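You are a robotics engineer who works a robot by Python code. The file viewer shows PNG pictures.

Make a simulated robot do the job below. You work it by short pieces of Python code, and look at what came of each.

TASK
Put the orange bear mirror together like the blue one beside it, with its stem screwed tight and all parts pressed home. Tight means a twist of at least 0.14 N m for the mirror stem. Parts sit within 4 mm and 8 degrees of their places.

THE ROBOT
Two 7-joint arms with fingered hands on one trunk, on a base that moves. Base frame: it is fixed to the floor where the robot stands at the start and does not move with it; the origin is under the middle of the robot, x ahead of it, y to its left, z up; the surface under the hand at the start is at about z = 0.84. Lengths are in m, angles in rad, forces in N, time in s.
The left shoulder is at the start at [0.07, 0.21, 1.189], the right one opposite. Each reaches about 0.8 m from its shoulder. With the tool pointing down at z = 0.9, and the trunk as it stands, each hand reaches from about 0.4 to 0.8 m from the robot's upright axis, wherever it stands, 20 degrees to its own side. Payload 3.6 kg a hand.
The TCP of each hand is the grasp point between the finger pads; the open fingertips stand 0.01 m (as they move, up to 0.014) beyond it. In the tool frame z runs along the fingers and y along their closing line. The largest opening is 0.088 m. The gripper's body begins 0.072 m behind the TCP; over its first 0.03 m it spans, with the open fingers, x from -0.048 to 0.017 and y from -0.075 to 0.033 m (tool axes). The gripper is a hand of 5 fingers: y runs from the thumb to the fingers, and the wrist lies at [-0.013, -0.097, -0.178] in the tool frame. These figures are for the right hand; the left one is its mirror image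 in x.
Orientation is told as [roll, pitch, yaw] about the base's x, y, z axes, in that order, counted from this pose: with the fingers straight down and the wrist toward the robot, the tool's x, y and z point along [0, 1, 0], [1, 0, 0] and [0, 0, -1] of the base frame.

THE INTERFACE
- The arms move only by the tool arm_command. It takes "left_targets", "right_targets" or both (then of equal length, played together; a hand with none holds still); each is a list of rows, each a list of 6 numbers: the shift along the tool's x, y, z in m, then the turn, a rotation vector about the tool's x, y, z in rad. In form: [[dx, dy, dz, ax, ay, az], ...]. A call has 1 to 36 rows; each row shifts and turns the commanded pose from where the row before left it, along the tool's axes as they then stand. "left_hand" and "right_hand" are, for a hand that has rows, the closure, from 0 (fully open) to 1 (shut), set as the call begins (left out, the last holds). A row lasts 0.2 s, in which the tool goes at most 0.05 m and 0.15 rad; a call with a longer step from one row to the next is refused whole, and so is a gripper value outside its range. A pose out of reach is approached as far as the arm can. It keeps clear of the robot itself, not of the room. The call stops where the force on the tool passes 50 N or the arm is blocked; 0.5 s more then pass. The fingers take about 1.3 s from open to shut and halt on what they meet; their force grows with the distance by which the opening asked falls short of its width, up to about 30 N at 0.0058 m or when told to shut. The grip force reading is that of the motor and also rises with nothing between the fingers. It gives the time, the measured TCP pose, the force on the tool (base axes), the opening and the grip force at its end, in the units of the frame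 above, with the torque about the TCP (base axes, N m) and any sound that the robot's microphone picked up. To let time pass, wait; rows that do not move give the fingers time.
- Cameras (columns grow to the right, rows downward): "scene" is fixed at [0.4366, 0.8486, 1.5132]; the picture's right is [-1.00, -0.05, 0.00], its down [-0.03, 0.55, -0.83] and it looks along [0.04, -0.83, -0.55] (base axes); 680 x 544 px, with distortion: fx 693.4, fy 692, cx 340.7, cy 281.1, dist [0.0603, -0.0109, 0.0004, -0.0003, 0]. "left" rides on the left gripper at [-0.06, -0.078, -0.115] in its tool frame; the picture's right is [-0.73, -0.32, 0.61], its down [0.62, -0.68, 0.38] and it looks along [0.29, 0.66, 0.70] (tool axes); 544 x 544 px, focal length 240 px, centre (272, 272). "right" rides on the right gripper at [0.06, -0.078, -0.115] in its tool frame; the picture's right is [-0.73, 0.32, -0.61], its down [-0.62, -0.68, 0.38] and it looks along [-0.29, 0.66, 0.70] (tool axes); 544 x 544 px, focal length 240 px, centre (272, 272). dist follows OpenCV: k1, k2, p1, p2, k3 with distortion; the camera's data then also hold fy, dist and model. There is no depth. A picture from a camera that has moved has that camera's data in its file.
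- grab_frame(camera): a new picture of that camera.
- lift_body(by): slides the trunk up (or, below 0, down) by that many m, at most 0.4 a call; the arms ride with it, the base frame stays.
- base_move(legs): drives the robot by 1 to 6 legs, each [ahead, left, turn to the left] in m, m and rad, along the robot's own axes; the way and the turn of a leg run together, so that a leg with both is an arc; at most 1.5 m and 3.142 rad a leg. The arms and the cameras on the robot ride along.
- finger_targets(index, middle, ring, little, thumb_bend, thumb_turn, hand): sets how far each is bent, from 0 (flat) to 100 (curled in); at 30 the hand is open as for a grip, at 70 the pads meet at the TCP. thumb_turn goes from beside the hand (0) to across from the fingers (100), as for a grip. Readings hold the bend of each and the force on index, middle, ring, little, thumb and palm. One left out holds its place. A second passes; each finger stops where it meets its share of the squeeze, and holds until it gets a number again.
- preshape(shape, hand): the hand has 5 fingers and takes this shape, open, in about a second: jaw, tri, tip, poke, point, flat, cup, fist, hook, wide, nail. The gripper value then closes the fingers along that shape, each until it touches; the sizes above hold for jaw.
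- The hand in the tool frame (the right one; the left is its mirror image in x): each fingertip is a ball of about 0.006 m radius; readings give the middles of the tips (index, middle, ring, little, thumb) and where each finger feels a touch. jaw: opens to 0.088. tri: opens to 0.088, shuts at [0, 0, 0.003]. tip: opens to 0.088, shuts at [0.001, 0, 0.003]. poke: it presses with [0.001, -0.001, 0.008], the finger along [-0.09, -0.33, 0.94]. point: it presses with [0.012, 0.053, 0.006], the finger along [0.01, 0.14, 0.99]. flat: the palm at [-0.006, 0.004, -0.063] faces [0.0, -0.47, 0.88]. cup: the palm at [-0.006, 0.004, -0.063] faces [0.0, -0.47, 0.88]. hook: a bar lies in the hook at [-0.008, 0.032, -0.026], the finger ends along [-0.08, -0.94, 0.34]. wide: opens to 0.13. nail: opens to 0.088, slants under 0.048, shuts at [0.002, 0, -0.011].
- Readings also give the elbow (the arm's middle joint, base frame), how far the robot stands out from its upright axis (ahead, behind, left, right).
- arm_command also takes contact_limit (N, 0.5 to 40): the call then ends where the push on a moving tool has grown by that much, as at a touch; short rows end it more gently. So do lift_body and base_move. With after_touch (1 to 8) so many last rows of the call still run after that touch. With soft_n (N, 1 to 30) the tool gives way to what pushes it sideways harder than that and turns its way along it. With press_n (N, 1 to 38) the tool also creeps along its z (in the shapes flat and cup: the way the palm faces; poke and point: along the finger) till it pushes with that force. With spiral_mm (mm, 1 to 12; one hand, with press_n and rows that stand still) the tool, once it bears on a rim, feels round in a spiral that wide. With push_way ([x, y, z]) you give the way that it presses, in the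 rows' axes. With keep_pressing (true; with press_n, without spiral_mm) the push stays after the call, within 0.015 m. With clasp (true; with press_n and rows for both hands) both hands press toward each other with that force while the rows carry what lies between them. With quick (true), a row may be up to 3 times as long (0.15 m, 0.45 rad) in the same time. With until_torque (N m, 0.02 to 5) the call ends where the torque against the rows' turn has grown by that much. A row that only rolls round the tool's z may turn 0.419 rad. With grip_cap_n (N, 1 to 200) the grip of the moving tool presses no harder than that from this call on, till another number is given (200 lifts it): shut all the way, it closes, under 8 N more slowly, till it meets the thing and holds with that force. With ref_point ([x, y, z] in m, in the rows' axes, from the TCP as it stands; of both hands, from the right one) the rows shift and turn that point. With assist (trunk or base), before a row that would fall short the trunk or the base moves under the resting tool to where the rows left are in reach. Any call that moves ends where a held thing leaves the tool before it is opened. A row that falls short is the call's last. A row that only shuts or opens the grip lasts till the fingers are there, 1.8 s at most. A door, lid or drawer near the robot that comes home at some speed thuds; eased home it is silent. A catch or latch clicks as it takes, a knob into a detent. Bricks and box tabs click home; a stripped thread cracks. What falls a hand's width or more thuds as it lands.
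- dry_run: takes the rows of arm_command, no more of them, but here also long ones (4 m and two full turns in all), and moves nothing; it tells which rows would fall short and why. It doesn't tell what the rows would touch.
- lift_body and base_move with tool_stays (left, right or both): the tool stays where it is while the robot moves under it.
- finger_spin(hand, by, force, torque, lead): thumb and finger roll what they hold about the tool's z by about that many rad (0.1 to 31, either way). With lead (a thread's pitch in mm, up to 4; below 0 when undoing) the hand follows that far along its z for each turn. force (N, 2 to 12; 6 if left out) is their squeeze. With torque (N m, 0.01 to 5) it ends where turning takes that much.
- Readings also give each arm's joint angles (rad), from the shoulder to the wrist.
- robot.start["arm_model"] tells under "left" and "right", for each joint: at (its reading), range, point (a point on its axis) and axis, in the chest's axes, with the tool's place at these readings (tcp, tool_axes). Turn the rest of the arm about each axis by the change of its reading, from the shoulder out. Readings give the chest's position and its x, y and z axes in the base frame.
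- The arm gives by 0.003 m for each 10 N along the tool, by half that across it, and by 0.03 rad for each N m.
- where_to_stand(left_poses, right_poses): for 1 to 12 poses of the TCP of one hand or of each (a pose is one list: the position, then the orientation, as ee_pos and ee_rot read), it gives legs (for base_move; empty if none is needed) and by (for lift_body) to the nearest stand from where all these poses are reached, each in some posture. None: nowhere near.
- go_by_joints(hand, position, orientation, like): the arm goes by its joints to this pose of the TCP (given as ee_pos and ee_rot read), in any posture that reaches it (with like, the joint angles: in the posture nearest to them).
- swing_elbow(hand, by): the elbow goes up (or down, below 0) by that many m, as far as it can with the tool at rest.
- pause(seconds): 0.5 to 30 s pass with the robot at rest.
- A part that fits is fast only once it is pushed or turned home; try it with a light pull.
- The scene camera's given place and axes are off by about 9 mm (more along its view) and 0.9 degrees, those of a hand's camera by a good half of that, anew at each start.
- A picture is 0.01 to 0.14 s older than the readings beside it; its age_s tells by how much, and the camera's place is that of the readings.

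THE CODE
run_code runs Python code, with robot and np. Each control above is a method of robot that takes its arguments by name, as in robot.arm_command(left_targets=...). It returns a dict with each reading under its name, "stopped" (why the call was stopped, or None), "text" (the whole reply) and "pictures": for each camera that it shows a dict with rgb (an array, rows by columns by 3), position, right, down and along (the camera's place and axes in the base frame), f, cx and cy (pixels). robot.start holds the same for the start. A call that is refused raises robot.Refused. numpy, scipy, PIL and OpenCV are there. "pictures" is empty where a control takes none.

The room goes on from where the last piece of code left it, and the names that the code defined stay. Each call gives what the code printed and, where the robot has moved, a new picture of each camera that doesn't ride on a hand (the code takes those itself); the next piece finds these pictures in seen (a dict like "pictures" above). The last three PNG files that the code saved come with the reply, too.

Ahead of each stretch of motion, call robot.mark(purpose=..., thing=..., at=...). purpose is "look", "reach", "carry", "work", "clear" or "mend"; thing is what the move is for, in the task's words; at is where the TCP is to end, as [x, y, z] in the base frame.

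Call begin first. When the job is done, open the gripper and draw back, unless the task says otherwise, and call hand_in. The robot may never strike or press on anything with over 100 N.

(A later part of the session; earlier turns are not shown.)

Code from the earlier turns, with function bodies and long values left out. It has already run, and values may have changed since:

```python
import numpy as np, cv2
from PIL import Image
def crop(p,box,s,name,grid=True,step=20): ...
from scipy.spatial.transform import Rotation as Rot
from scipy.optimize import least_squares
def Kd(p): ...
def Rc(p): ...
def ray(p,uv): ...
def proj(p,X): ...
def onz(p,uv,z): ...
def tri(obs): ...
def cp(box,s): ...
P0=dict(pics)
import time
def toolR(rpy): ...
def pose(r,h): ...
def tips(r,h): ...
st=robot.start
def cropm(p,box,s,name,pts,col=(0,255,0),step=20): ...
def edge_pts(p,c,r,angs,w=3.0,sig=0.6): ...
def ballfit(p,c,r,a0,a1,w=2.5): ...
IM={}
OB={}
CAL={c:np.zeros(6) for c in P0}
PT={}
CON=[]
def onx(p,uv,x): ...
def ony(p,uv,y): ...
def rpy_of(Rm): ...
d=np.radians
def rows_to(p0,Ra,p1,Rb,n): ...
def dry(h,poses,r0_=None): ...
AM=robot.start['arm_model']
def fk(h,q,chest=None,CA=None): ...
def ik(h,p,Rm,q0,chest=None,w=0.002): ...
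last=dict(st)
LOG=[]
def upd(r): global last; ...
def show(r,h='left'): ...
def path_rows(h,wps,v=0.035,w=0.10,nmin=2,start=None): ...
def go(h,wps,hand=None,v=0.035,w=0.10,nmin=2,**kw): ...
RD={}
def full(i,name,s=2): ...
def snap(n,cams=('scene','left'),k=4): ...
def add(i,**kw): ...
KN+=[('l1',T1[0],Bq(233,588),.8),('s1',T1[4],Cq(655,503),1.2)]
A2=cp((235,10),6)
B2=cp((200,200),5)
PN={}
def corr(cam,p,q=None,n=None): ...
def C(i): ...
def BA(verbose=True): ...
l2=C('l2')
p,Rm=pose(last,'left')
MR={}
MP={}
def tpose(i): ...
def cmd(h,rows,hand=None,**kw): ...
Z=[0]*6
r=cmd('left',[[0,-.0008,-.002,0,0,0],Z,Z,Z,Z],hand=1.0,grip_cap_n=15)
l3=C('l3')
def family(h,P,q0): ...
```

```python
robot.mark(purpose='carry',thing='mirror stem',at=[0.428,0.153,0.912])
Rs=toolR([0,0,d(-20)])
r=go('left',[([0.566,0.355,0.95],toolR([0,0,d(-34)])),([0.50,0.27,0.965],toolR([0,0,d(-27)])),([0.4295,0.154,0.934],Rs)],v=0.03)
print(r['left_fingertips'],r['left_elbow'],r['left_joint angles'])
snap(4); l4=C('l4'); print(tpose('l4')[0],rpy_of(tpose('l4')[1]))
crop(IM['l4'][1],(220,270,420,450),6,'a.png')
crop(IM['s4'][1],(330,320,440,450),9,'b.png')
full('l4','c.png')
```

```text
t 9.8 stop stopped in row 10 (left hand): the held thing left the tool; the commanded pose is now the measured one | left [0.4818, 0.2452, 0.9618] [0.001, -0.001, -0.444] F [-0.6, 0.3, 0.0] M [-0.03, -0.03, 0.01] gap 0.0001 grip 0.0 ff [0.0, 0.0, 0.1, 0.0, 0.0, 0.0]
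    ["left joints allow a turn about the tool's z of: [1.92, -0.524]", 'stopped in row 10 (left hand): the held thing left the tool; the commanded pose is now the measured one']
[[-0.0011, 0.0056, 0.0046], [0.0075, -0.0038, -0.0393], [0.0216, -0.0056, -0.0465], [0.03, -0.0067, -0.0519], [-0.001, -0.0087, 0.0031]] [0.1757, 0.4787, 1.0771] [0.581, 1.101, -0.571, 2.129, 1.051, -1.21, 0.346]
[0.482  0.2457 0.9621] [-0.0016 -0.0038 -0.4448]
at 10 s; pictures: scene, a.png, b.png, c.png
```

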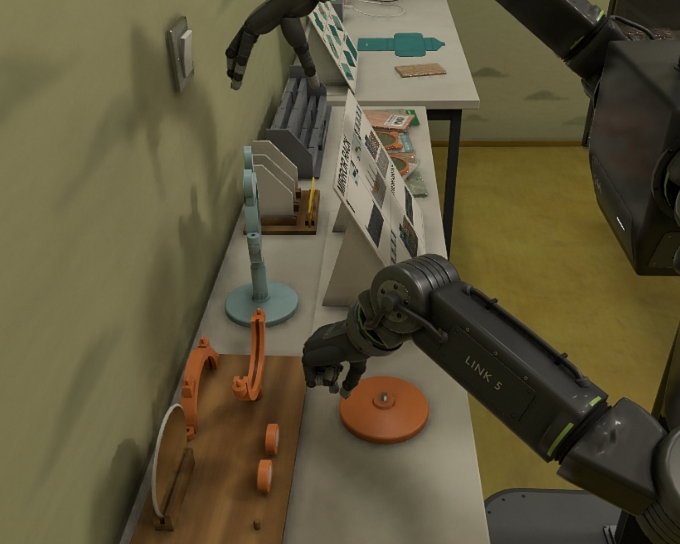

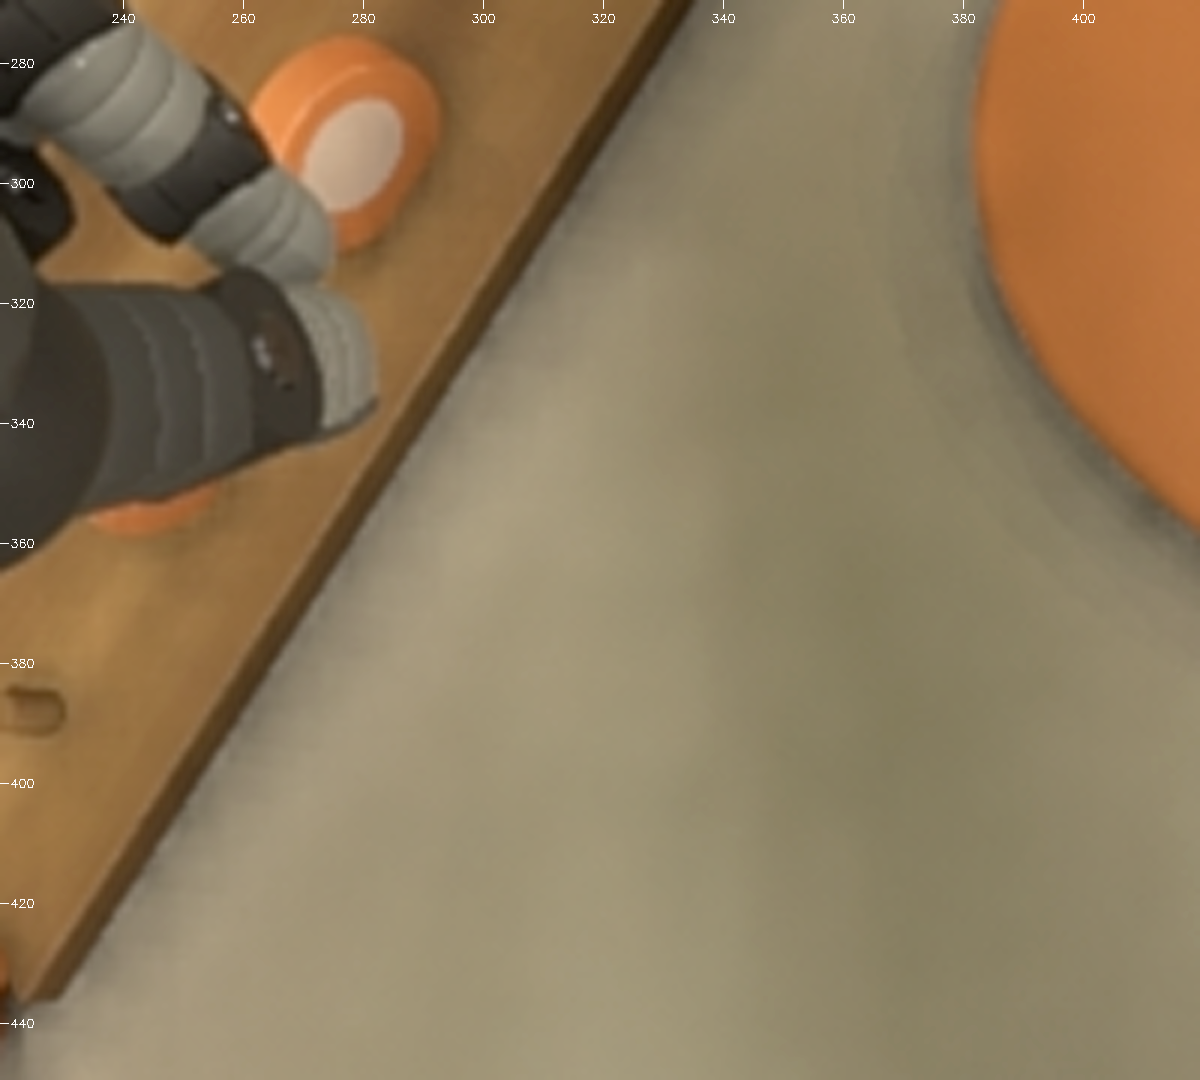

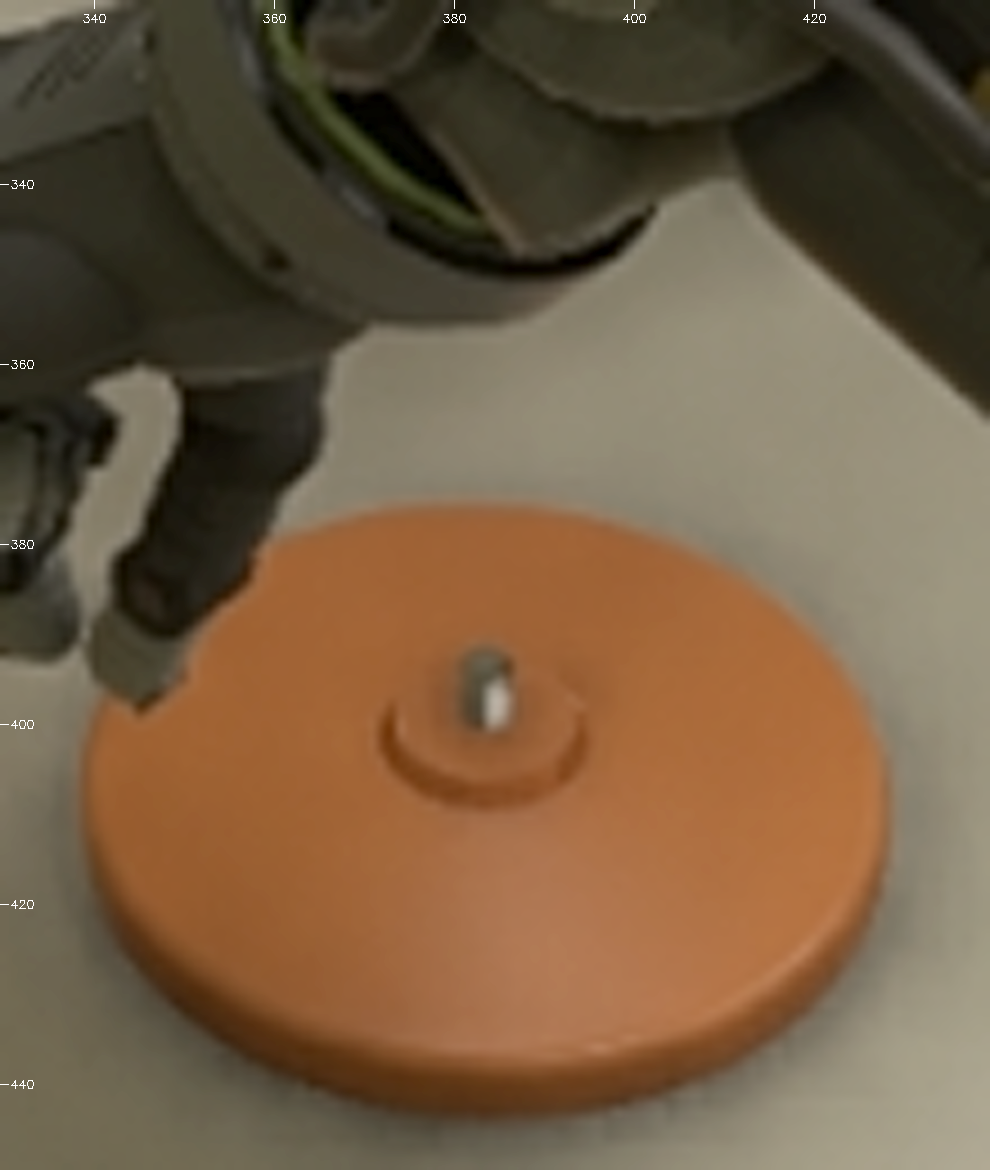

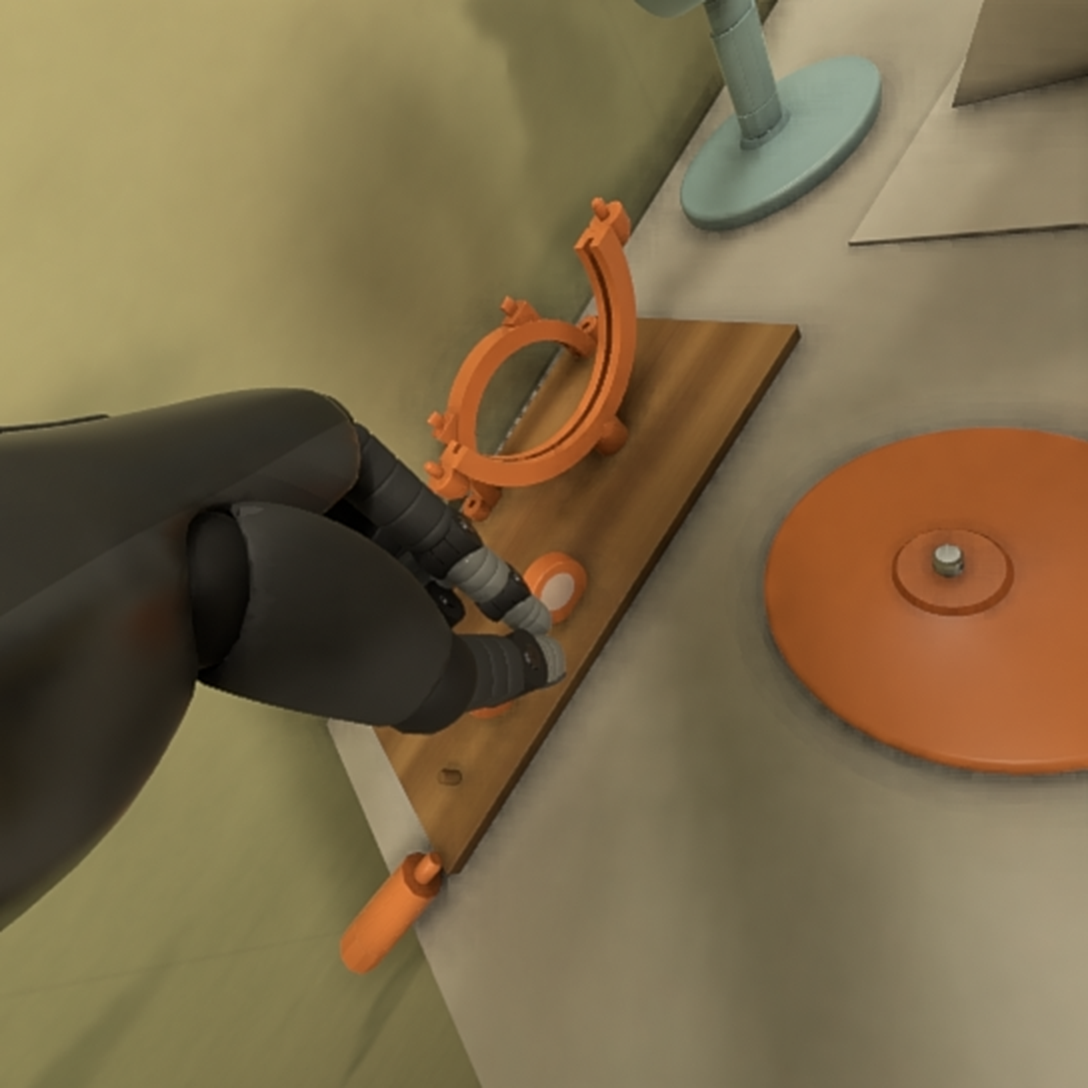

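```python
print(LOG[-1])
a=robot.grab_frame(camera='left'); print(a['text'],a['taken'] if 'taken' in a else '')
time.sleep(1)
snap(5,k=2)
im1=crop(IM['l4'][1],(140,360,280,530),5,'a.png'); im2=crop(IM['l5'][1],(140,360,280,530),5,'a.png')
Image.fromarray(np.hstack([im1,im2])).save('a.png')
full('l5','b.png')
```

```text
time: 9.8
left_ee_pos: [0.4818, 0.2452, 0.9618]
left_ee_rot: [0.001, -0.001, -0.444]
left_ft_force: [-0.6, 0.3, 0.0]
left_moment: [-0.03, -0.03, 0.01]
left_finger_gap: 0.0001
left_grip_force: 0.0
left_shape: tip
left_bend: [67.0, 93.0, 95.0, 97.0, 69.0, 100.0]
left_finger forces: [0.0, 0.0, 0.1, 0.0, 0.0, 0.0]
left_fingertips: [[-0.0011, 0.0056, 0.0046], [0.0075, -0.0038, -0.0393], [0.0216, -0.0056, -0.0465], [0.03, -0.0067, -0.0519], [-0.001, -0.0087, 0.0031]]
left_joint angles: [0.581, 1.101, -0.571, 2.129, 1.051, -1.21, 0.346]
left_elbow: [0.1757, 0.4787, 1.0771]
right_ee_pos: [0.5696, 0.0004, 1.251]
right_ee_rot: [-0.003, 0.001, 0.002]
right_ft_force: [0.1, 0.4, -0.8]
right_moment: [-0.01, 0.02, 0.01]
right_finger_gap: 0.0876
right_grip_force: 0.1
right_shape: jaw
right_bend: [30.0, 30.0, 30.0, 30.0, 30.0, 97.0]
right_finger forces: [0.1, 0.1, 0.0, 0.1, 0.0, 0.0]
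right_fingertips: [[0.0045, 0.0488, 0.0015], [-0.0086, 0.0502, 0.003], [-0.0232, 0.05, -0.0004], [-0.0362, 0.0469, -0.0155], [0.0004, -0.0502, 0.0015]]
right_joint angles: [2.258, 0.236, -1.792, 1.339, -1.482, 1.375, -2.053]
right_elbow: [0.3084, -0.2553, 1.377]
left joints allow a turn about the tool's z of: [1.92, -0.524]
trunk travel left (down, up): [-0.726, 0.214]
robot x, y, heading: [0.0015, -0.0029, -0.0]
stands out: [0.633, 0.267, 0.556, 0.323]
chest position: [0.0033, 0.001, 1.1914]
chest axes: [[1.0, 0.0, -0.0028], [0.0, 1.0, -0.0016], [0.0028, 0.0016, 1.0]]
stopped in row 10 (left hand): the held thing left the tool; the commanded pose is now the measured one
taken
at 10 s; pictures: a.png, b.png
```

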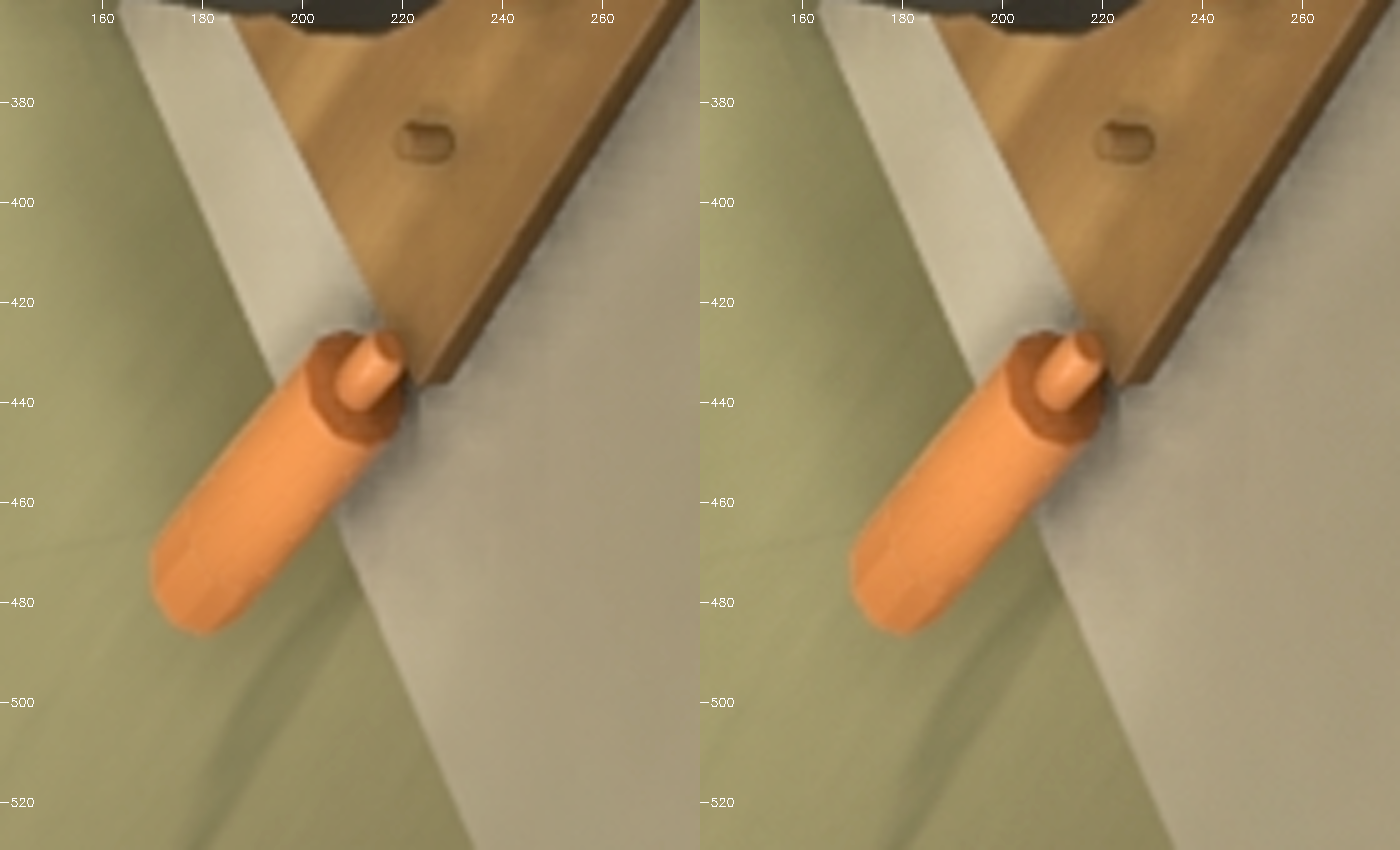

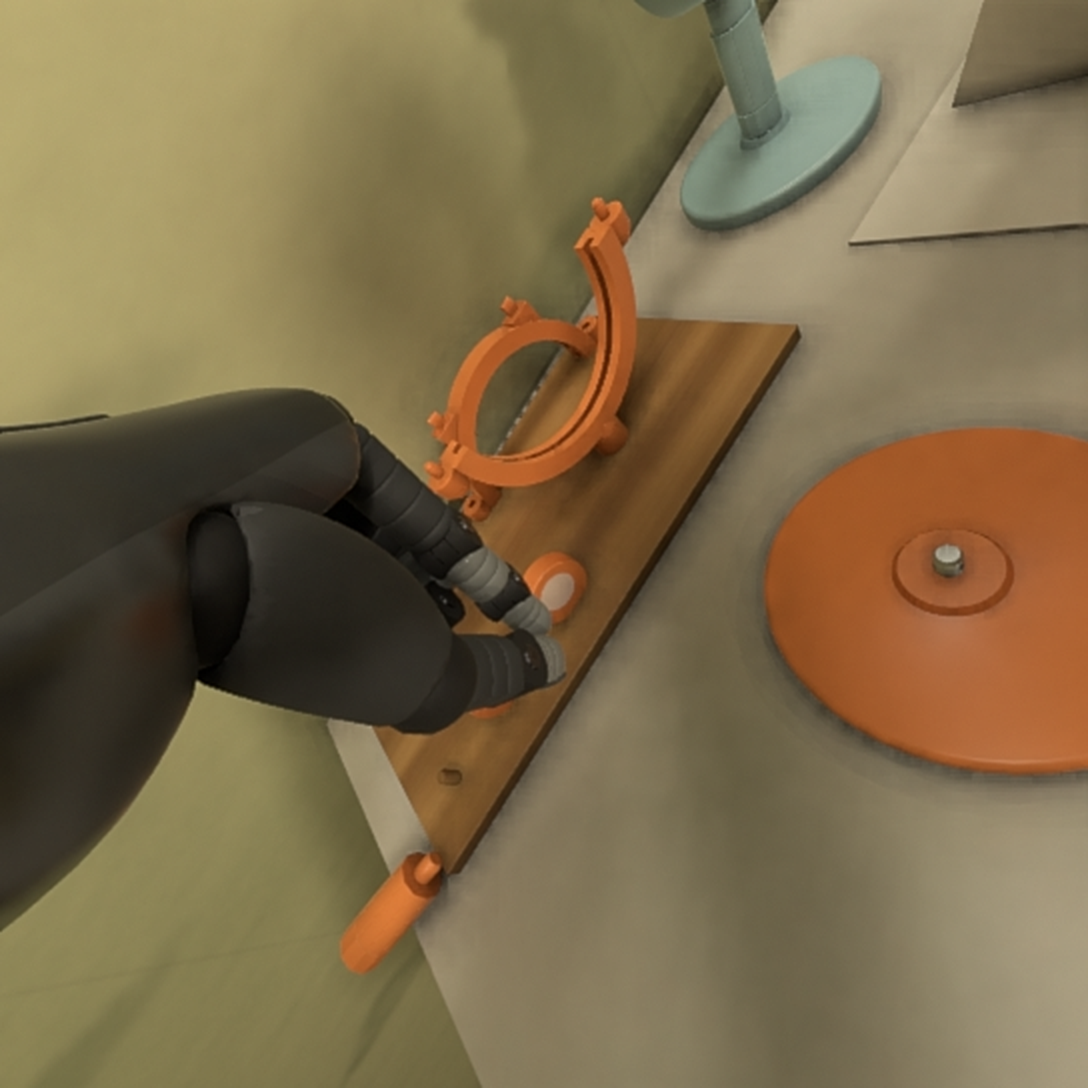

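```python
l4=C('l4'); pp=proj(l4,np.array(list(PT.values())))
cropm(IM['l4'][1],(205,90,415,320),6,'a.png',pp)
crop(IM['l4'][1],(430,250,530,320),10,'b.png',step=10)
cropm(IM['l4'][1],(160,375,250,495),10,'c.png',pp,step=10)
df=np.abs(IM['s4'][1]['rgb'].astype(int)-IM['s0'][1]['rgb'].astype(int))[300:544,140:300].max(-1)
print((df>30).sum(), [ (df[y0-300:y1-300,x0-140:x1-140]>30).sum() for x0,y0,x1,y1 in[(260,418,282,456),(255,456,275,480),(228,305,270,402),(178,332,222,442),(148,400,196,532)]])
```

```text
937 [np.int64(0), np.int64(0), np.int64(0), np.int64(3), np.int64(197)]
at 10 s; pictures: a.png, b.png, c.png
```

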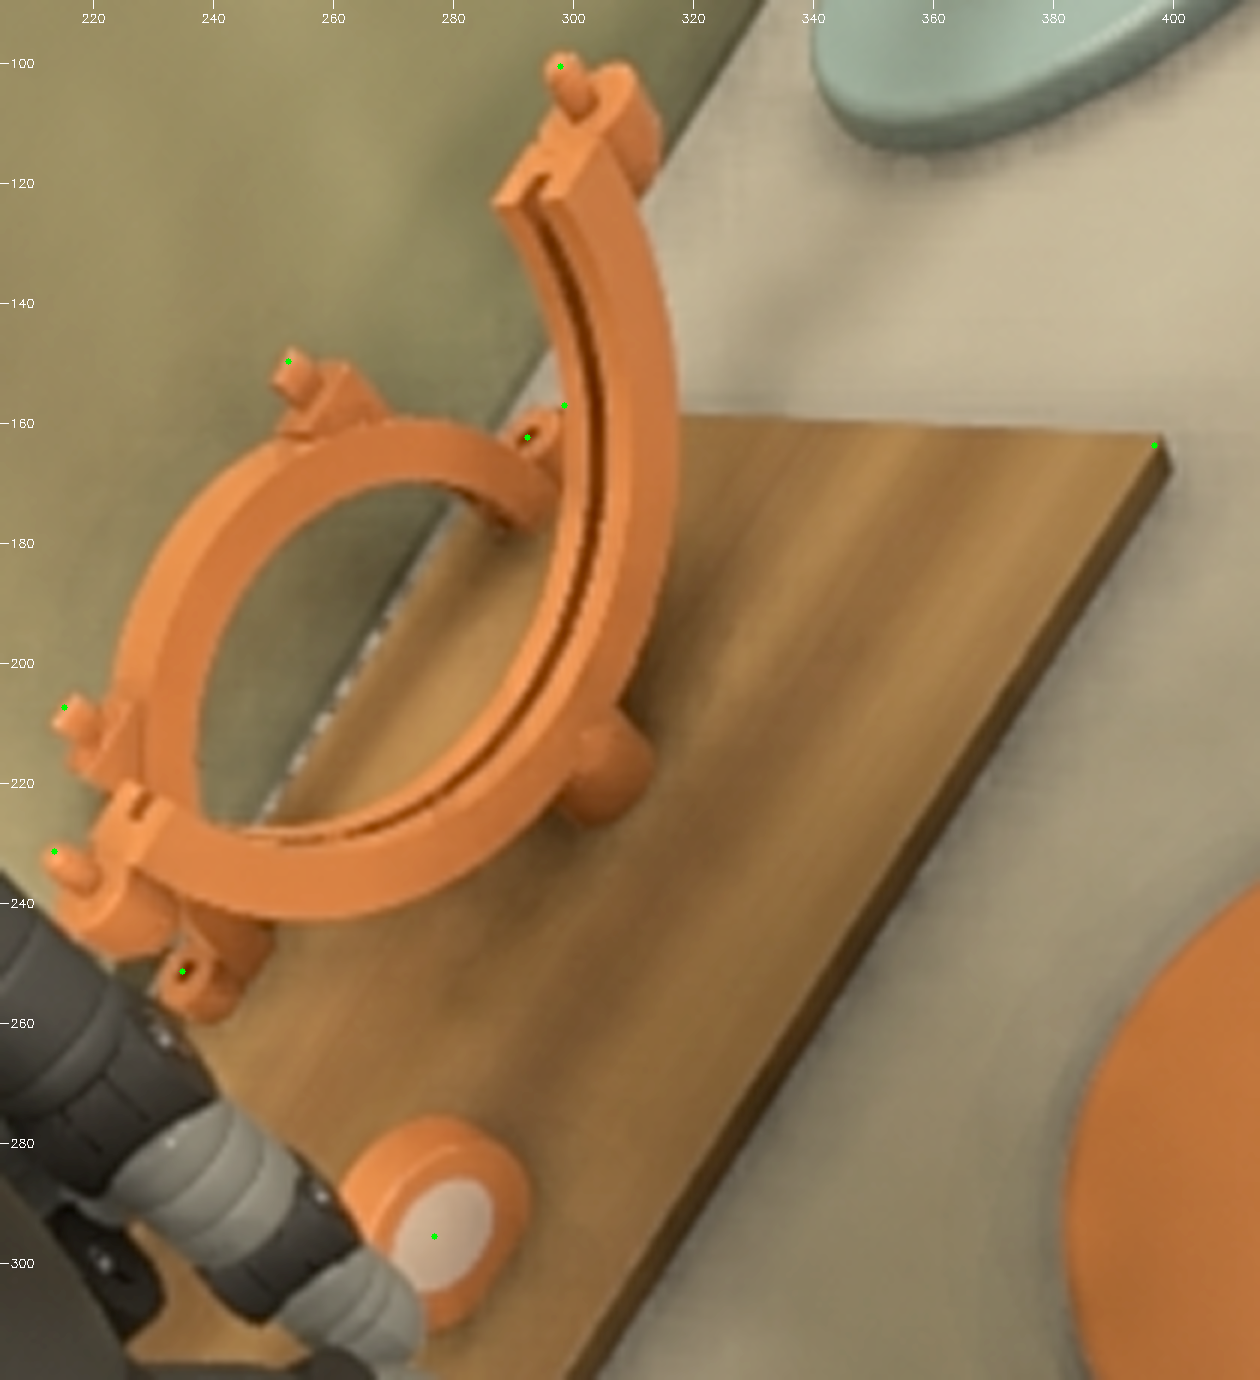

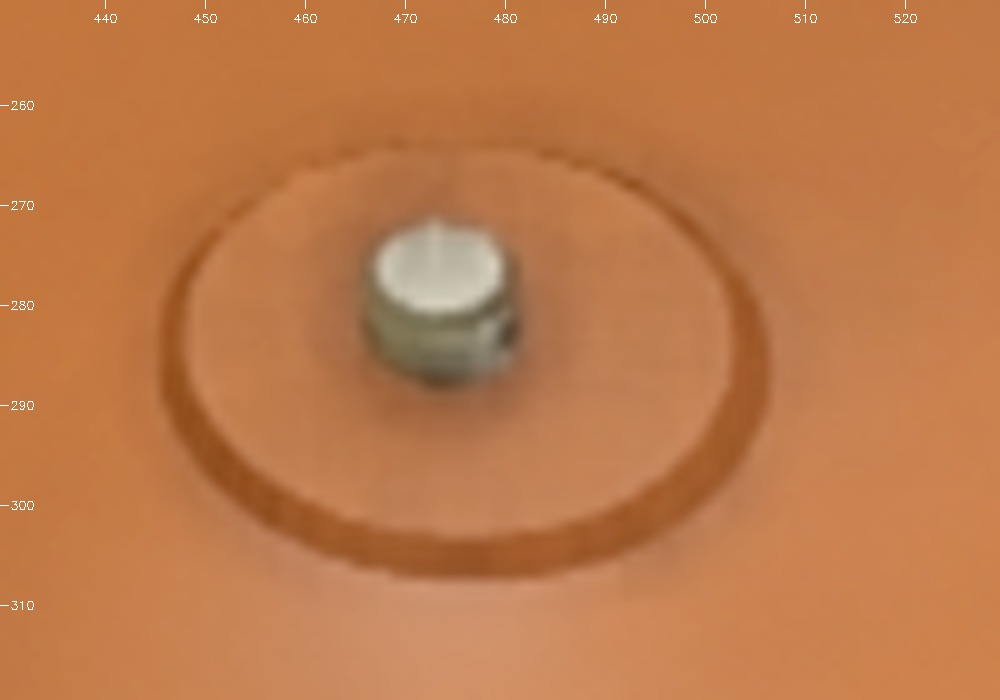

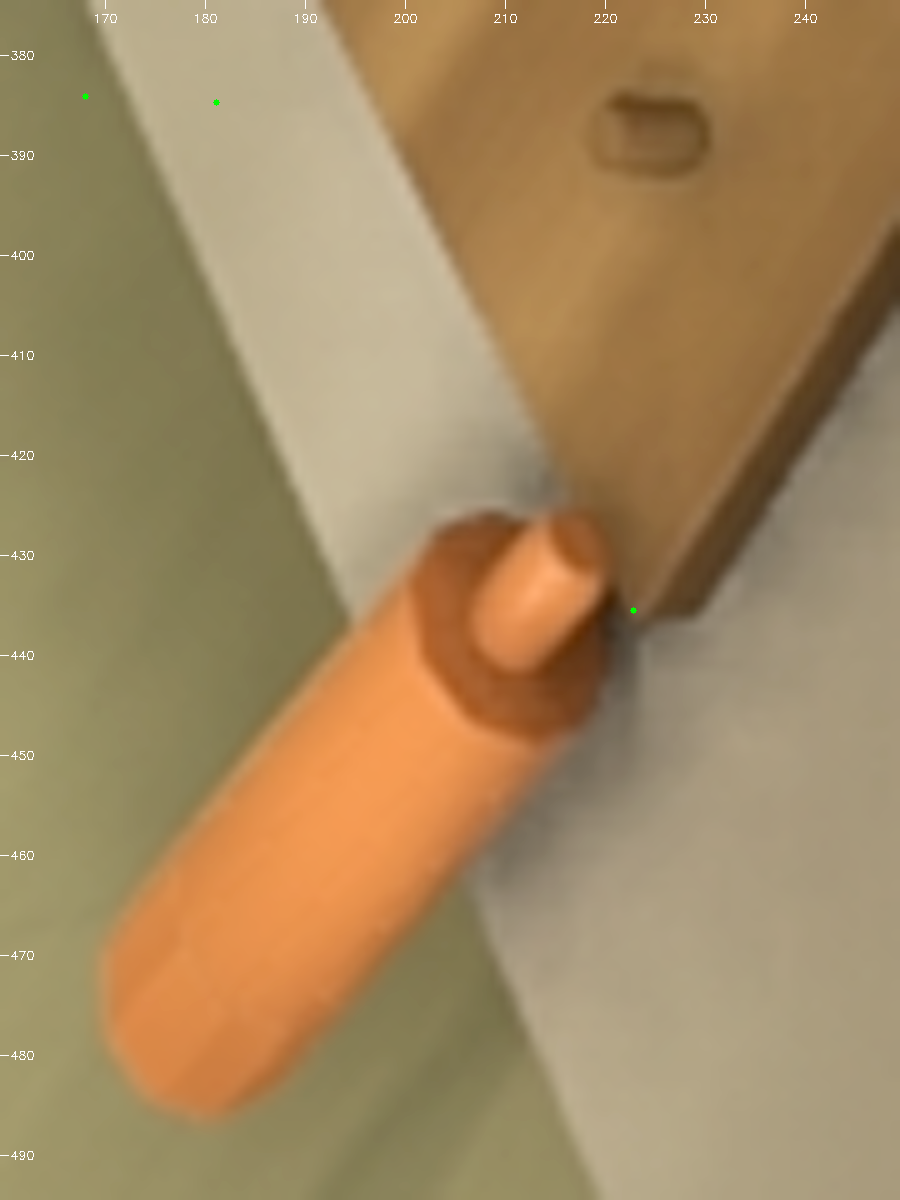

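```python
A4=cp((205,90),6);B4=cp((430,250),10);C4=cp((160,375),10);S4=cp((330,320),9)
add('l4',lowpegL=A4(55,852),lowpegR=A4(561,62),upholeL=A4(182,971),upholeR=A4(529,435),earpegL=A4(67,707),earpegR=A4(287,360),ear1f=A4(441,1235),boardFR=A4(1158,436),boardFL=C4(640,620),studtop=B4(440,268),bossc=B4(460,342))
add('s4',studtop=S4(486,664),bossc=S4(488,716))
CON.append(lambda p:list((p['studtop'][:2]-p['bossc'][:2])/.0003))
BA()
l4=C('l4'); l2=C('l2')
def onvert(p,uv,xy):
    o,v=ray(p,uv); t=np.dot(np.array(xy)-o[:2],v[:2])/np.dot(v[:2],v[:2]); return o+t*v
print('table z',onvert(l4,C4(700,615),PT['boardFL'][:2]),onvert(l4,A4(1173,468),PT['boardFR'][:2]),onvert(l2,B2(655,1072),PT['boardFL'][:2]))
print('edge',[onz(l4,C4(*u),.841) for u in[(88,0),(352,625),(600,1199)]])
print('stem',[onz(l4,C4(*u),.8525) for u in[(575,545),(510,625),(190,1010)]])
print('pin',onz(l4,C4(668,135),.851),onvert(l4,C4(625,135),(.5712,.3569)))
a=crop(IM['s0'][1],(140,390,210,540),6,'a.png');b=crop(IM['s4'][1],(140,390,210,540),6,'a.png');Image.fromarray(np.hstack([a,b])).save('a.png')
```

```text
lowpegL [0.6103 0.2174 0.9472] {'s0': (-0.7, 0.4), 'l0': (0.6, 0.1), 'r0': (-0.2, -0.3), 'l1': (0.5, -0.1), 'l2': (-0.3, -0.1), 'l4': (0.0, -0.1)}
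lowpegR [0.6077 0.0662 0.9475] {'s0': (-0.1, 0.1), 'l0': (0.3, -0.0), 'r0': (-0.1, 0.2), 'l1': (-0.2, 0.1), 'l4': (0.1, 0.1)}
upholeL [0.6844 0.222  0.8647] {'s0': (-0.7, -0.1), 'l0': (0.0, -0.1), 'r0': (-0.7, -0.0), 'l1': (0.2, -0.2), 'l2': (-0.0, -0.0), 'l4': (0.3, 0.1)}
upholeR [0.6818 0.0701 0.8648] {'l0': (0.1, 0.1), 'r0': (-0.0, 0.4), 'l1': (-0.3, 0.1), 'l4': (0.0, -0.0)}
boardFR [0.539  0.0548 0.8506] {'s0': (0.1, 0.1), 'r0': (0.2, -0.4), 'l1': (0.0, -0.4), 'l4': (0.1, 0.7)}
stemtop [0.5711 0.3568 0.9247] {'s0': (0.1, 0.1), 'l0': (-0.2, -0.2), 'l1': (0.1, 0.0)}
earpegL [0.6832 0.1887 0.9251] {'s0': (0.4, -0.1), 'l0': (-1.0, 0.2), 'r0': (0.5, 1.2), 'l1': (0.2, 0.2), 'l2': (-0.3, -0.1), 'l4': (-0.3, 0.0)}
earpegR [0.6815 0.1026 0.9253] {'s0': (0.7, -0.4), 'l0': (-0.3, -0.0), 'r0': (0.3, -0.3), 'l1': (0.0, 0.3), 'l2': (-0.0, 0.1), 'l4': (0.3, -0.0)}
stemsh [0.5717 0.3568 0.9108] {'l1': (-0.1, -0.1), 's1': (0.1, 0.1)}
boardFL [0.5436 0.3907 0.8506] {'l1': (-0.3, 0.2), 'l0': (-0.4, -0.2), 'l2': (0.5, -0.0), 'l4': (-0.2, -0.3)}
boardBL [0.7123 0.3883 0.8505] {'l1': (-0.1, 0.2), 'l0': (0.3, -0.3)}
ear1f [0.5647 0.238  0.8709] {'l1': (0.0, -0.5), 's0': (-0.3, 0.0), 'l0': (-0.1, 0.2), 'l2': (0.3, 0.1), 'l4': (-0.2, 0.1)}
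ear2f [0.5656 0.2977 0.8709] {'l1': (-0.0, -0.1), 's1': (-0.2, -0.7), 'l0': (0.3, 0.1), 'l2': (0.0, 0.5)}
studtop [0.4285 0.1567 0.8743] {'l4': (0.2, 0.2), 's4': (0.2, -0.2)}
bossc [0.428  0.1566 0.8626] {'l4': (-0.4, -0.3), 's4': (0.3, 0.4)}
  kn r0 [0.9 0.6];  kn r0 [-0.4 -1.3];  kn r0 [-0.1  0.3];  kn r0 [-1.5 -0.2];  kn l0 [-0.4 -1.2];  kn l0 [ 0.4 -0.6];  kn l0 [-0.1  1. ];  kn l0 [-0.9 -1. ];  kn s0 [-1.   0.9];  kn s0 [-0.5  0.1];  kn s0 [-0.4 -0.3];  kn s0 [ 3.3 -0.5];  kn l1 [0.  0.8];  kn s1 [1.3 0.9];
{'scene': array([ 0.0022, -0.0037, -0.0143,  0.0001, -0.016 ,  0.0172]), 'left': array([ 0.0062,  0.0031,  0.0195, -0.0014, -0.007 , -0.0154]), 'right': array([ 0.0004,  0.0001,  0.0034,  0.0001,  0.0015, -0.0062])}
{'l0': array([ 0.    , -0.    , -0.    ,  0.0006,  0.0001,  0.0003]), 'l1': array([-0.    , -0.0002, -0.    , -0.0001,  0.    , -0.0008]), 'l2': array([ 0.0002,  0.0003, -0.0003, -0.0003,  0.0003, -0.001 ]), 'r0': array([ 0.    ,  0.    ,  0.    , -0.0001,  0.    , -0.0002]), 'l4': array([-0.0001,  0.    ,  0.0003, -0.0002, -0.0004,  0.0014])}
table z [0.5433 0.3909 0.8419] [0.5385 0.0544 0.8431] [0.5437 0.3905 0.8418]
edge [array([0.6955, 0.4333, 0.841 ]), array([0.5846, 0.4332, 0.841 ]), array([0.518 , 0.4325, 0.841 ])]
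stem [array([0.554 , 0.3919, 0.8525]), array([0.5557, 0.4035, 0.8525]), array([0.565 , 0.4613, 0.8525])]
pin [0.5745 0.3581 0.851 ] [0.5716 0.3563 0.8604]
at 10 s; pictures: a.png
```

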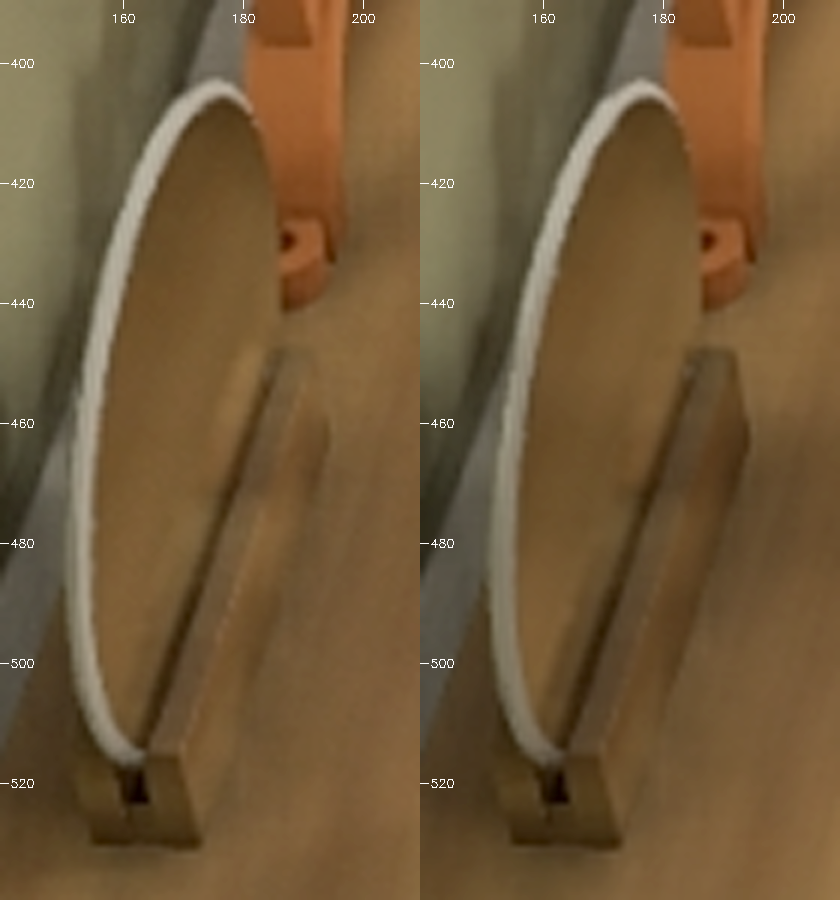

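```python
robot.mark(purpose='mend',thing='mirror stem',at=[0.558,0.419,0.855])
Rg=toolR([0,0,d(-9.2)])
print(robot.dry_run(left_targets=path_rows('left',[([0.545,0.39,0.94],Rg),([0.558,0.419,0.855],Rg)]))['text'])
r=upd(robot.preshape(shape='tri',hand='left')); show(r); print(r['left_fingertips'])
r=go('left',[([0.535,0.375,0.945],toolR([0,0,d(-12)])),([0.5575,0.418,0.895],Rg)],hand=0.4,v=0.03); print(r['left_fingertips'])
snap(6); l6=C('l6'); print(tpose('l6')[0],rpy_of(tpose('l6')[1]))
cropm(IM['l6'][1],(220,240,400,420),6,'a.png',np.vstack([proj(l6,tips(last,'left')),proj(l6,[PT['boardFL'],[0.5557,0.4035,0.8535],[0.565,0.462,0.8535]])]),step=10)
full('l6','b.png')
```

```text
every row is in reach
left fingertips at the last pose, as now bent (base frame): [[0.564, 0.418, 0.851], [0.557, 0.427, 0.894], [0.556, 0.442, 0.901], [0.557, 0.451, 0.907], [0.552, 0.421, 0.852]]
t 10.8 stop None | left [0.4822, 0.2456, 0.962] [0.003, -0.001, -0.444] F [-0.2, 0.3, 0.2] M [0.02, -0.01, 0.02] gap 0.0814 grip 0.1 ff [0.0, 0.1, 0.1, 0.0, 0.1, 0.0]
[[-0.0055, 0.0429, 0.0034], [0.0086, 0.0474, 0.0038], [0.0213, -0.0062, -0.0465], [0.03, -0.0067, -0.0519], [-0.0004, -0.0464, 0.0017]]
t 13.5 stop None | left [0.5576, 0.4188, 0.8921] [-0.003, -0.003, -0.163] F [0.5, 0.6, 0.5] M [-0.01, 0.04, 0.02] gap 0.0534 grip 0.0 ff [0.0, 0.1, 0.0, 0.0, 0.0, 0.1]
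    ["left joints allow a turn about the tool's z of: [1.047, -0.873]"]
[[-0.0075, 0.0325, 0.0034], [0.0083, 0.0324, 0.0022], [0.0213, -0.0062, -0.0465], [0.0299, -0.0065, -0.0511], [-0.0003, -0.0329, 0.0023]]
[0.5577 0.4187 0.8921] [-0.0055 -0.0059 -0.1662]
at 13 s; pictures: scene, a.png, b.png
```

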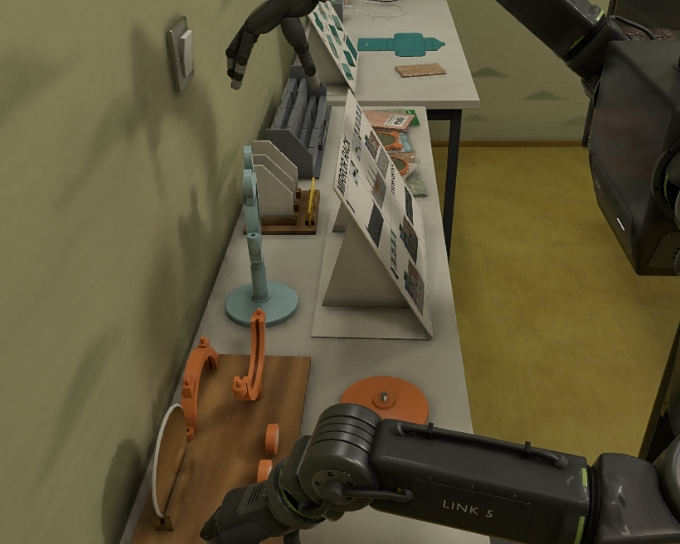

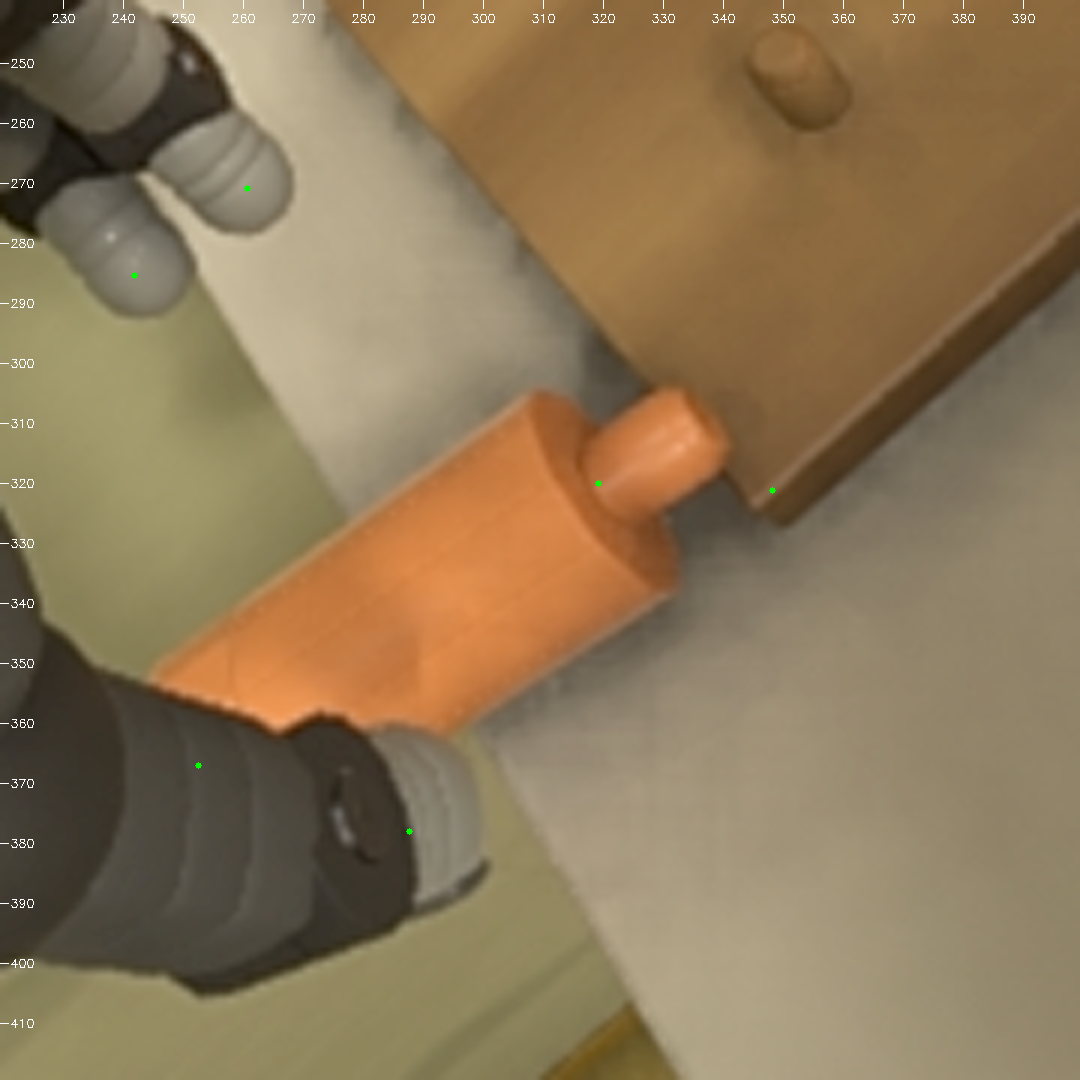

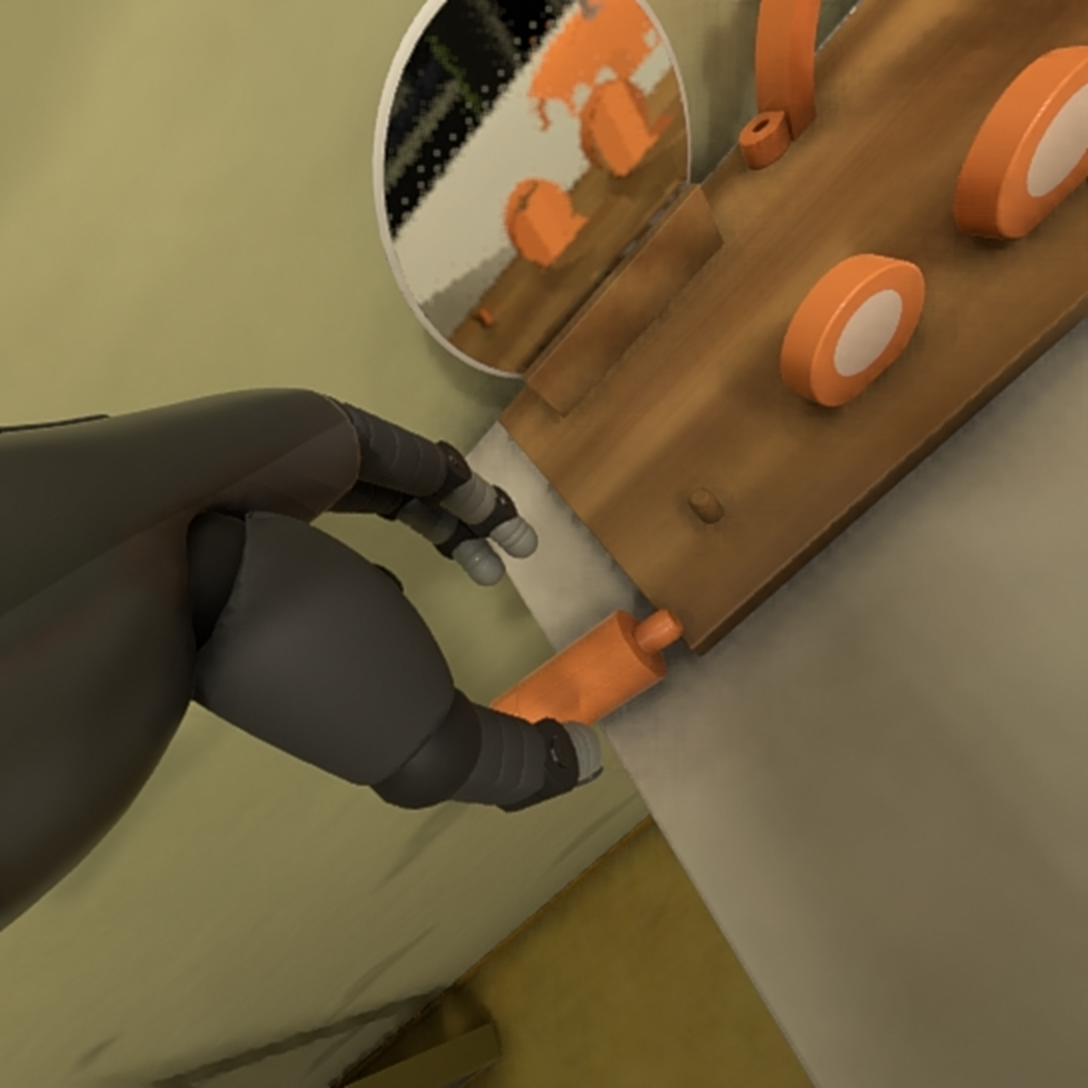

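```python
A6=cp((220,240),6)
pp=proj(l6,np.array(list(PT.values())))
cropm(IM['l6'][1],(230,0,544,280),4,'a.png',pp)
def cylfit(views,q0,rad=0.0117):
    # views: [(cam,[silhouette px])]; axis horizontal at z: q=(x at y=0.42, yaw, z)
    def res(q):
        a=np.array([q[0],0.42,q[2]]); u=np.array([np.sin(q[1]),np.cos(q[1]),0]); o_=[]
        for c,pts in views:
            for uv in pts:
                o,v=ray(c,uv); n=np.cross(u,v); n/=np.linalg.norm(n); o_.append((abs(np.dot(o-a,n))-rad)*1000)
        return np.r_[o_,(q[2]-.8535)*1000]
    f=least_squares(res,q0,x_scale=[.001,.02,.001]); return f.x,f.fun
v6=[A6(*u) for u in[(520,400),(350,520),(160,667),(665,597),(560,665),(455,733)]]
v4=[C4(*u) for u in[(400,570),(250,757),(115,935),(570,735),(440,895),(300,1060)]]
print(cylfit([(C('l6'),v6)],[.558,.16,.8535])); print(cylfit([(C('l4'),v4)],[.558,.16,.8535])); print(cylfit([(C('l4'),v4),(C('l6'),v6)],[.558,.16,.8535]))
print(onz(l6,A6(605,491),.8535),onz(l6,A6(755,506),.8506),PT['boardFL'],[onz(l6,A6(*u),.842) for u in[(345,515),(680,1079)]])
```

```text
(array([0.5576, 0.1721, 0.8538]), array([0.7203, 0.9404, 0.0049, 0.4775, 0.5095, 0.5433, 0.2939]))
(array([0.5578, 0.1437, 0.8536]), array([ 0.4882,  0.5256, -0.0882,  0.4159,  0.4454,  0.006 ,  0.1069]))
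(array([0.5575, 0.1558, 0.8539]), array([ 0.65  ,  0.4135, -0.4595,  0.1877,  0.4624,  0.2868,  0.5031,  1.0551,  0.5446,  0.7016,  0.5297,  0.3484,  0.3954]))
[0.5546 0.4034 0.8535] [0.5437 0.393  0.8506] [0.5436 0.3907 0.8506] [array([0.5838, 0.4347, 0.842 ]), array([0.5119, 0.4348, 0.842 ])]
at 13 s; pictures: a.png
```

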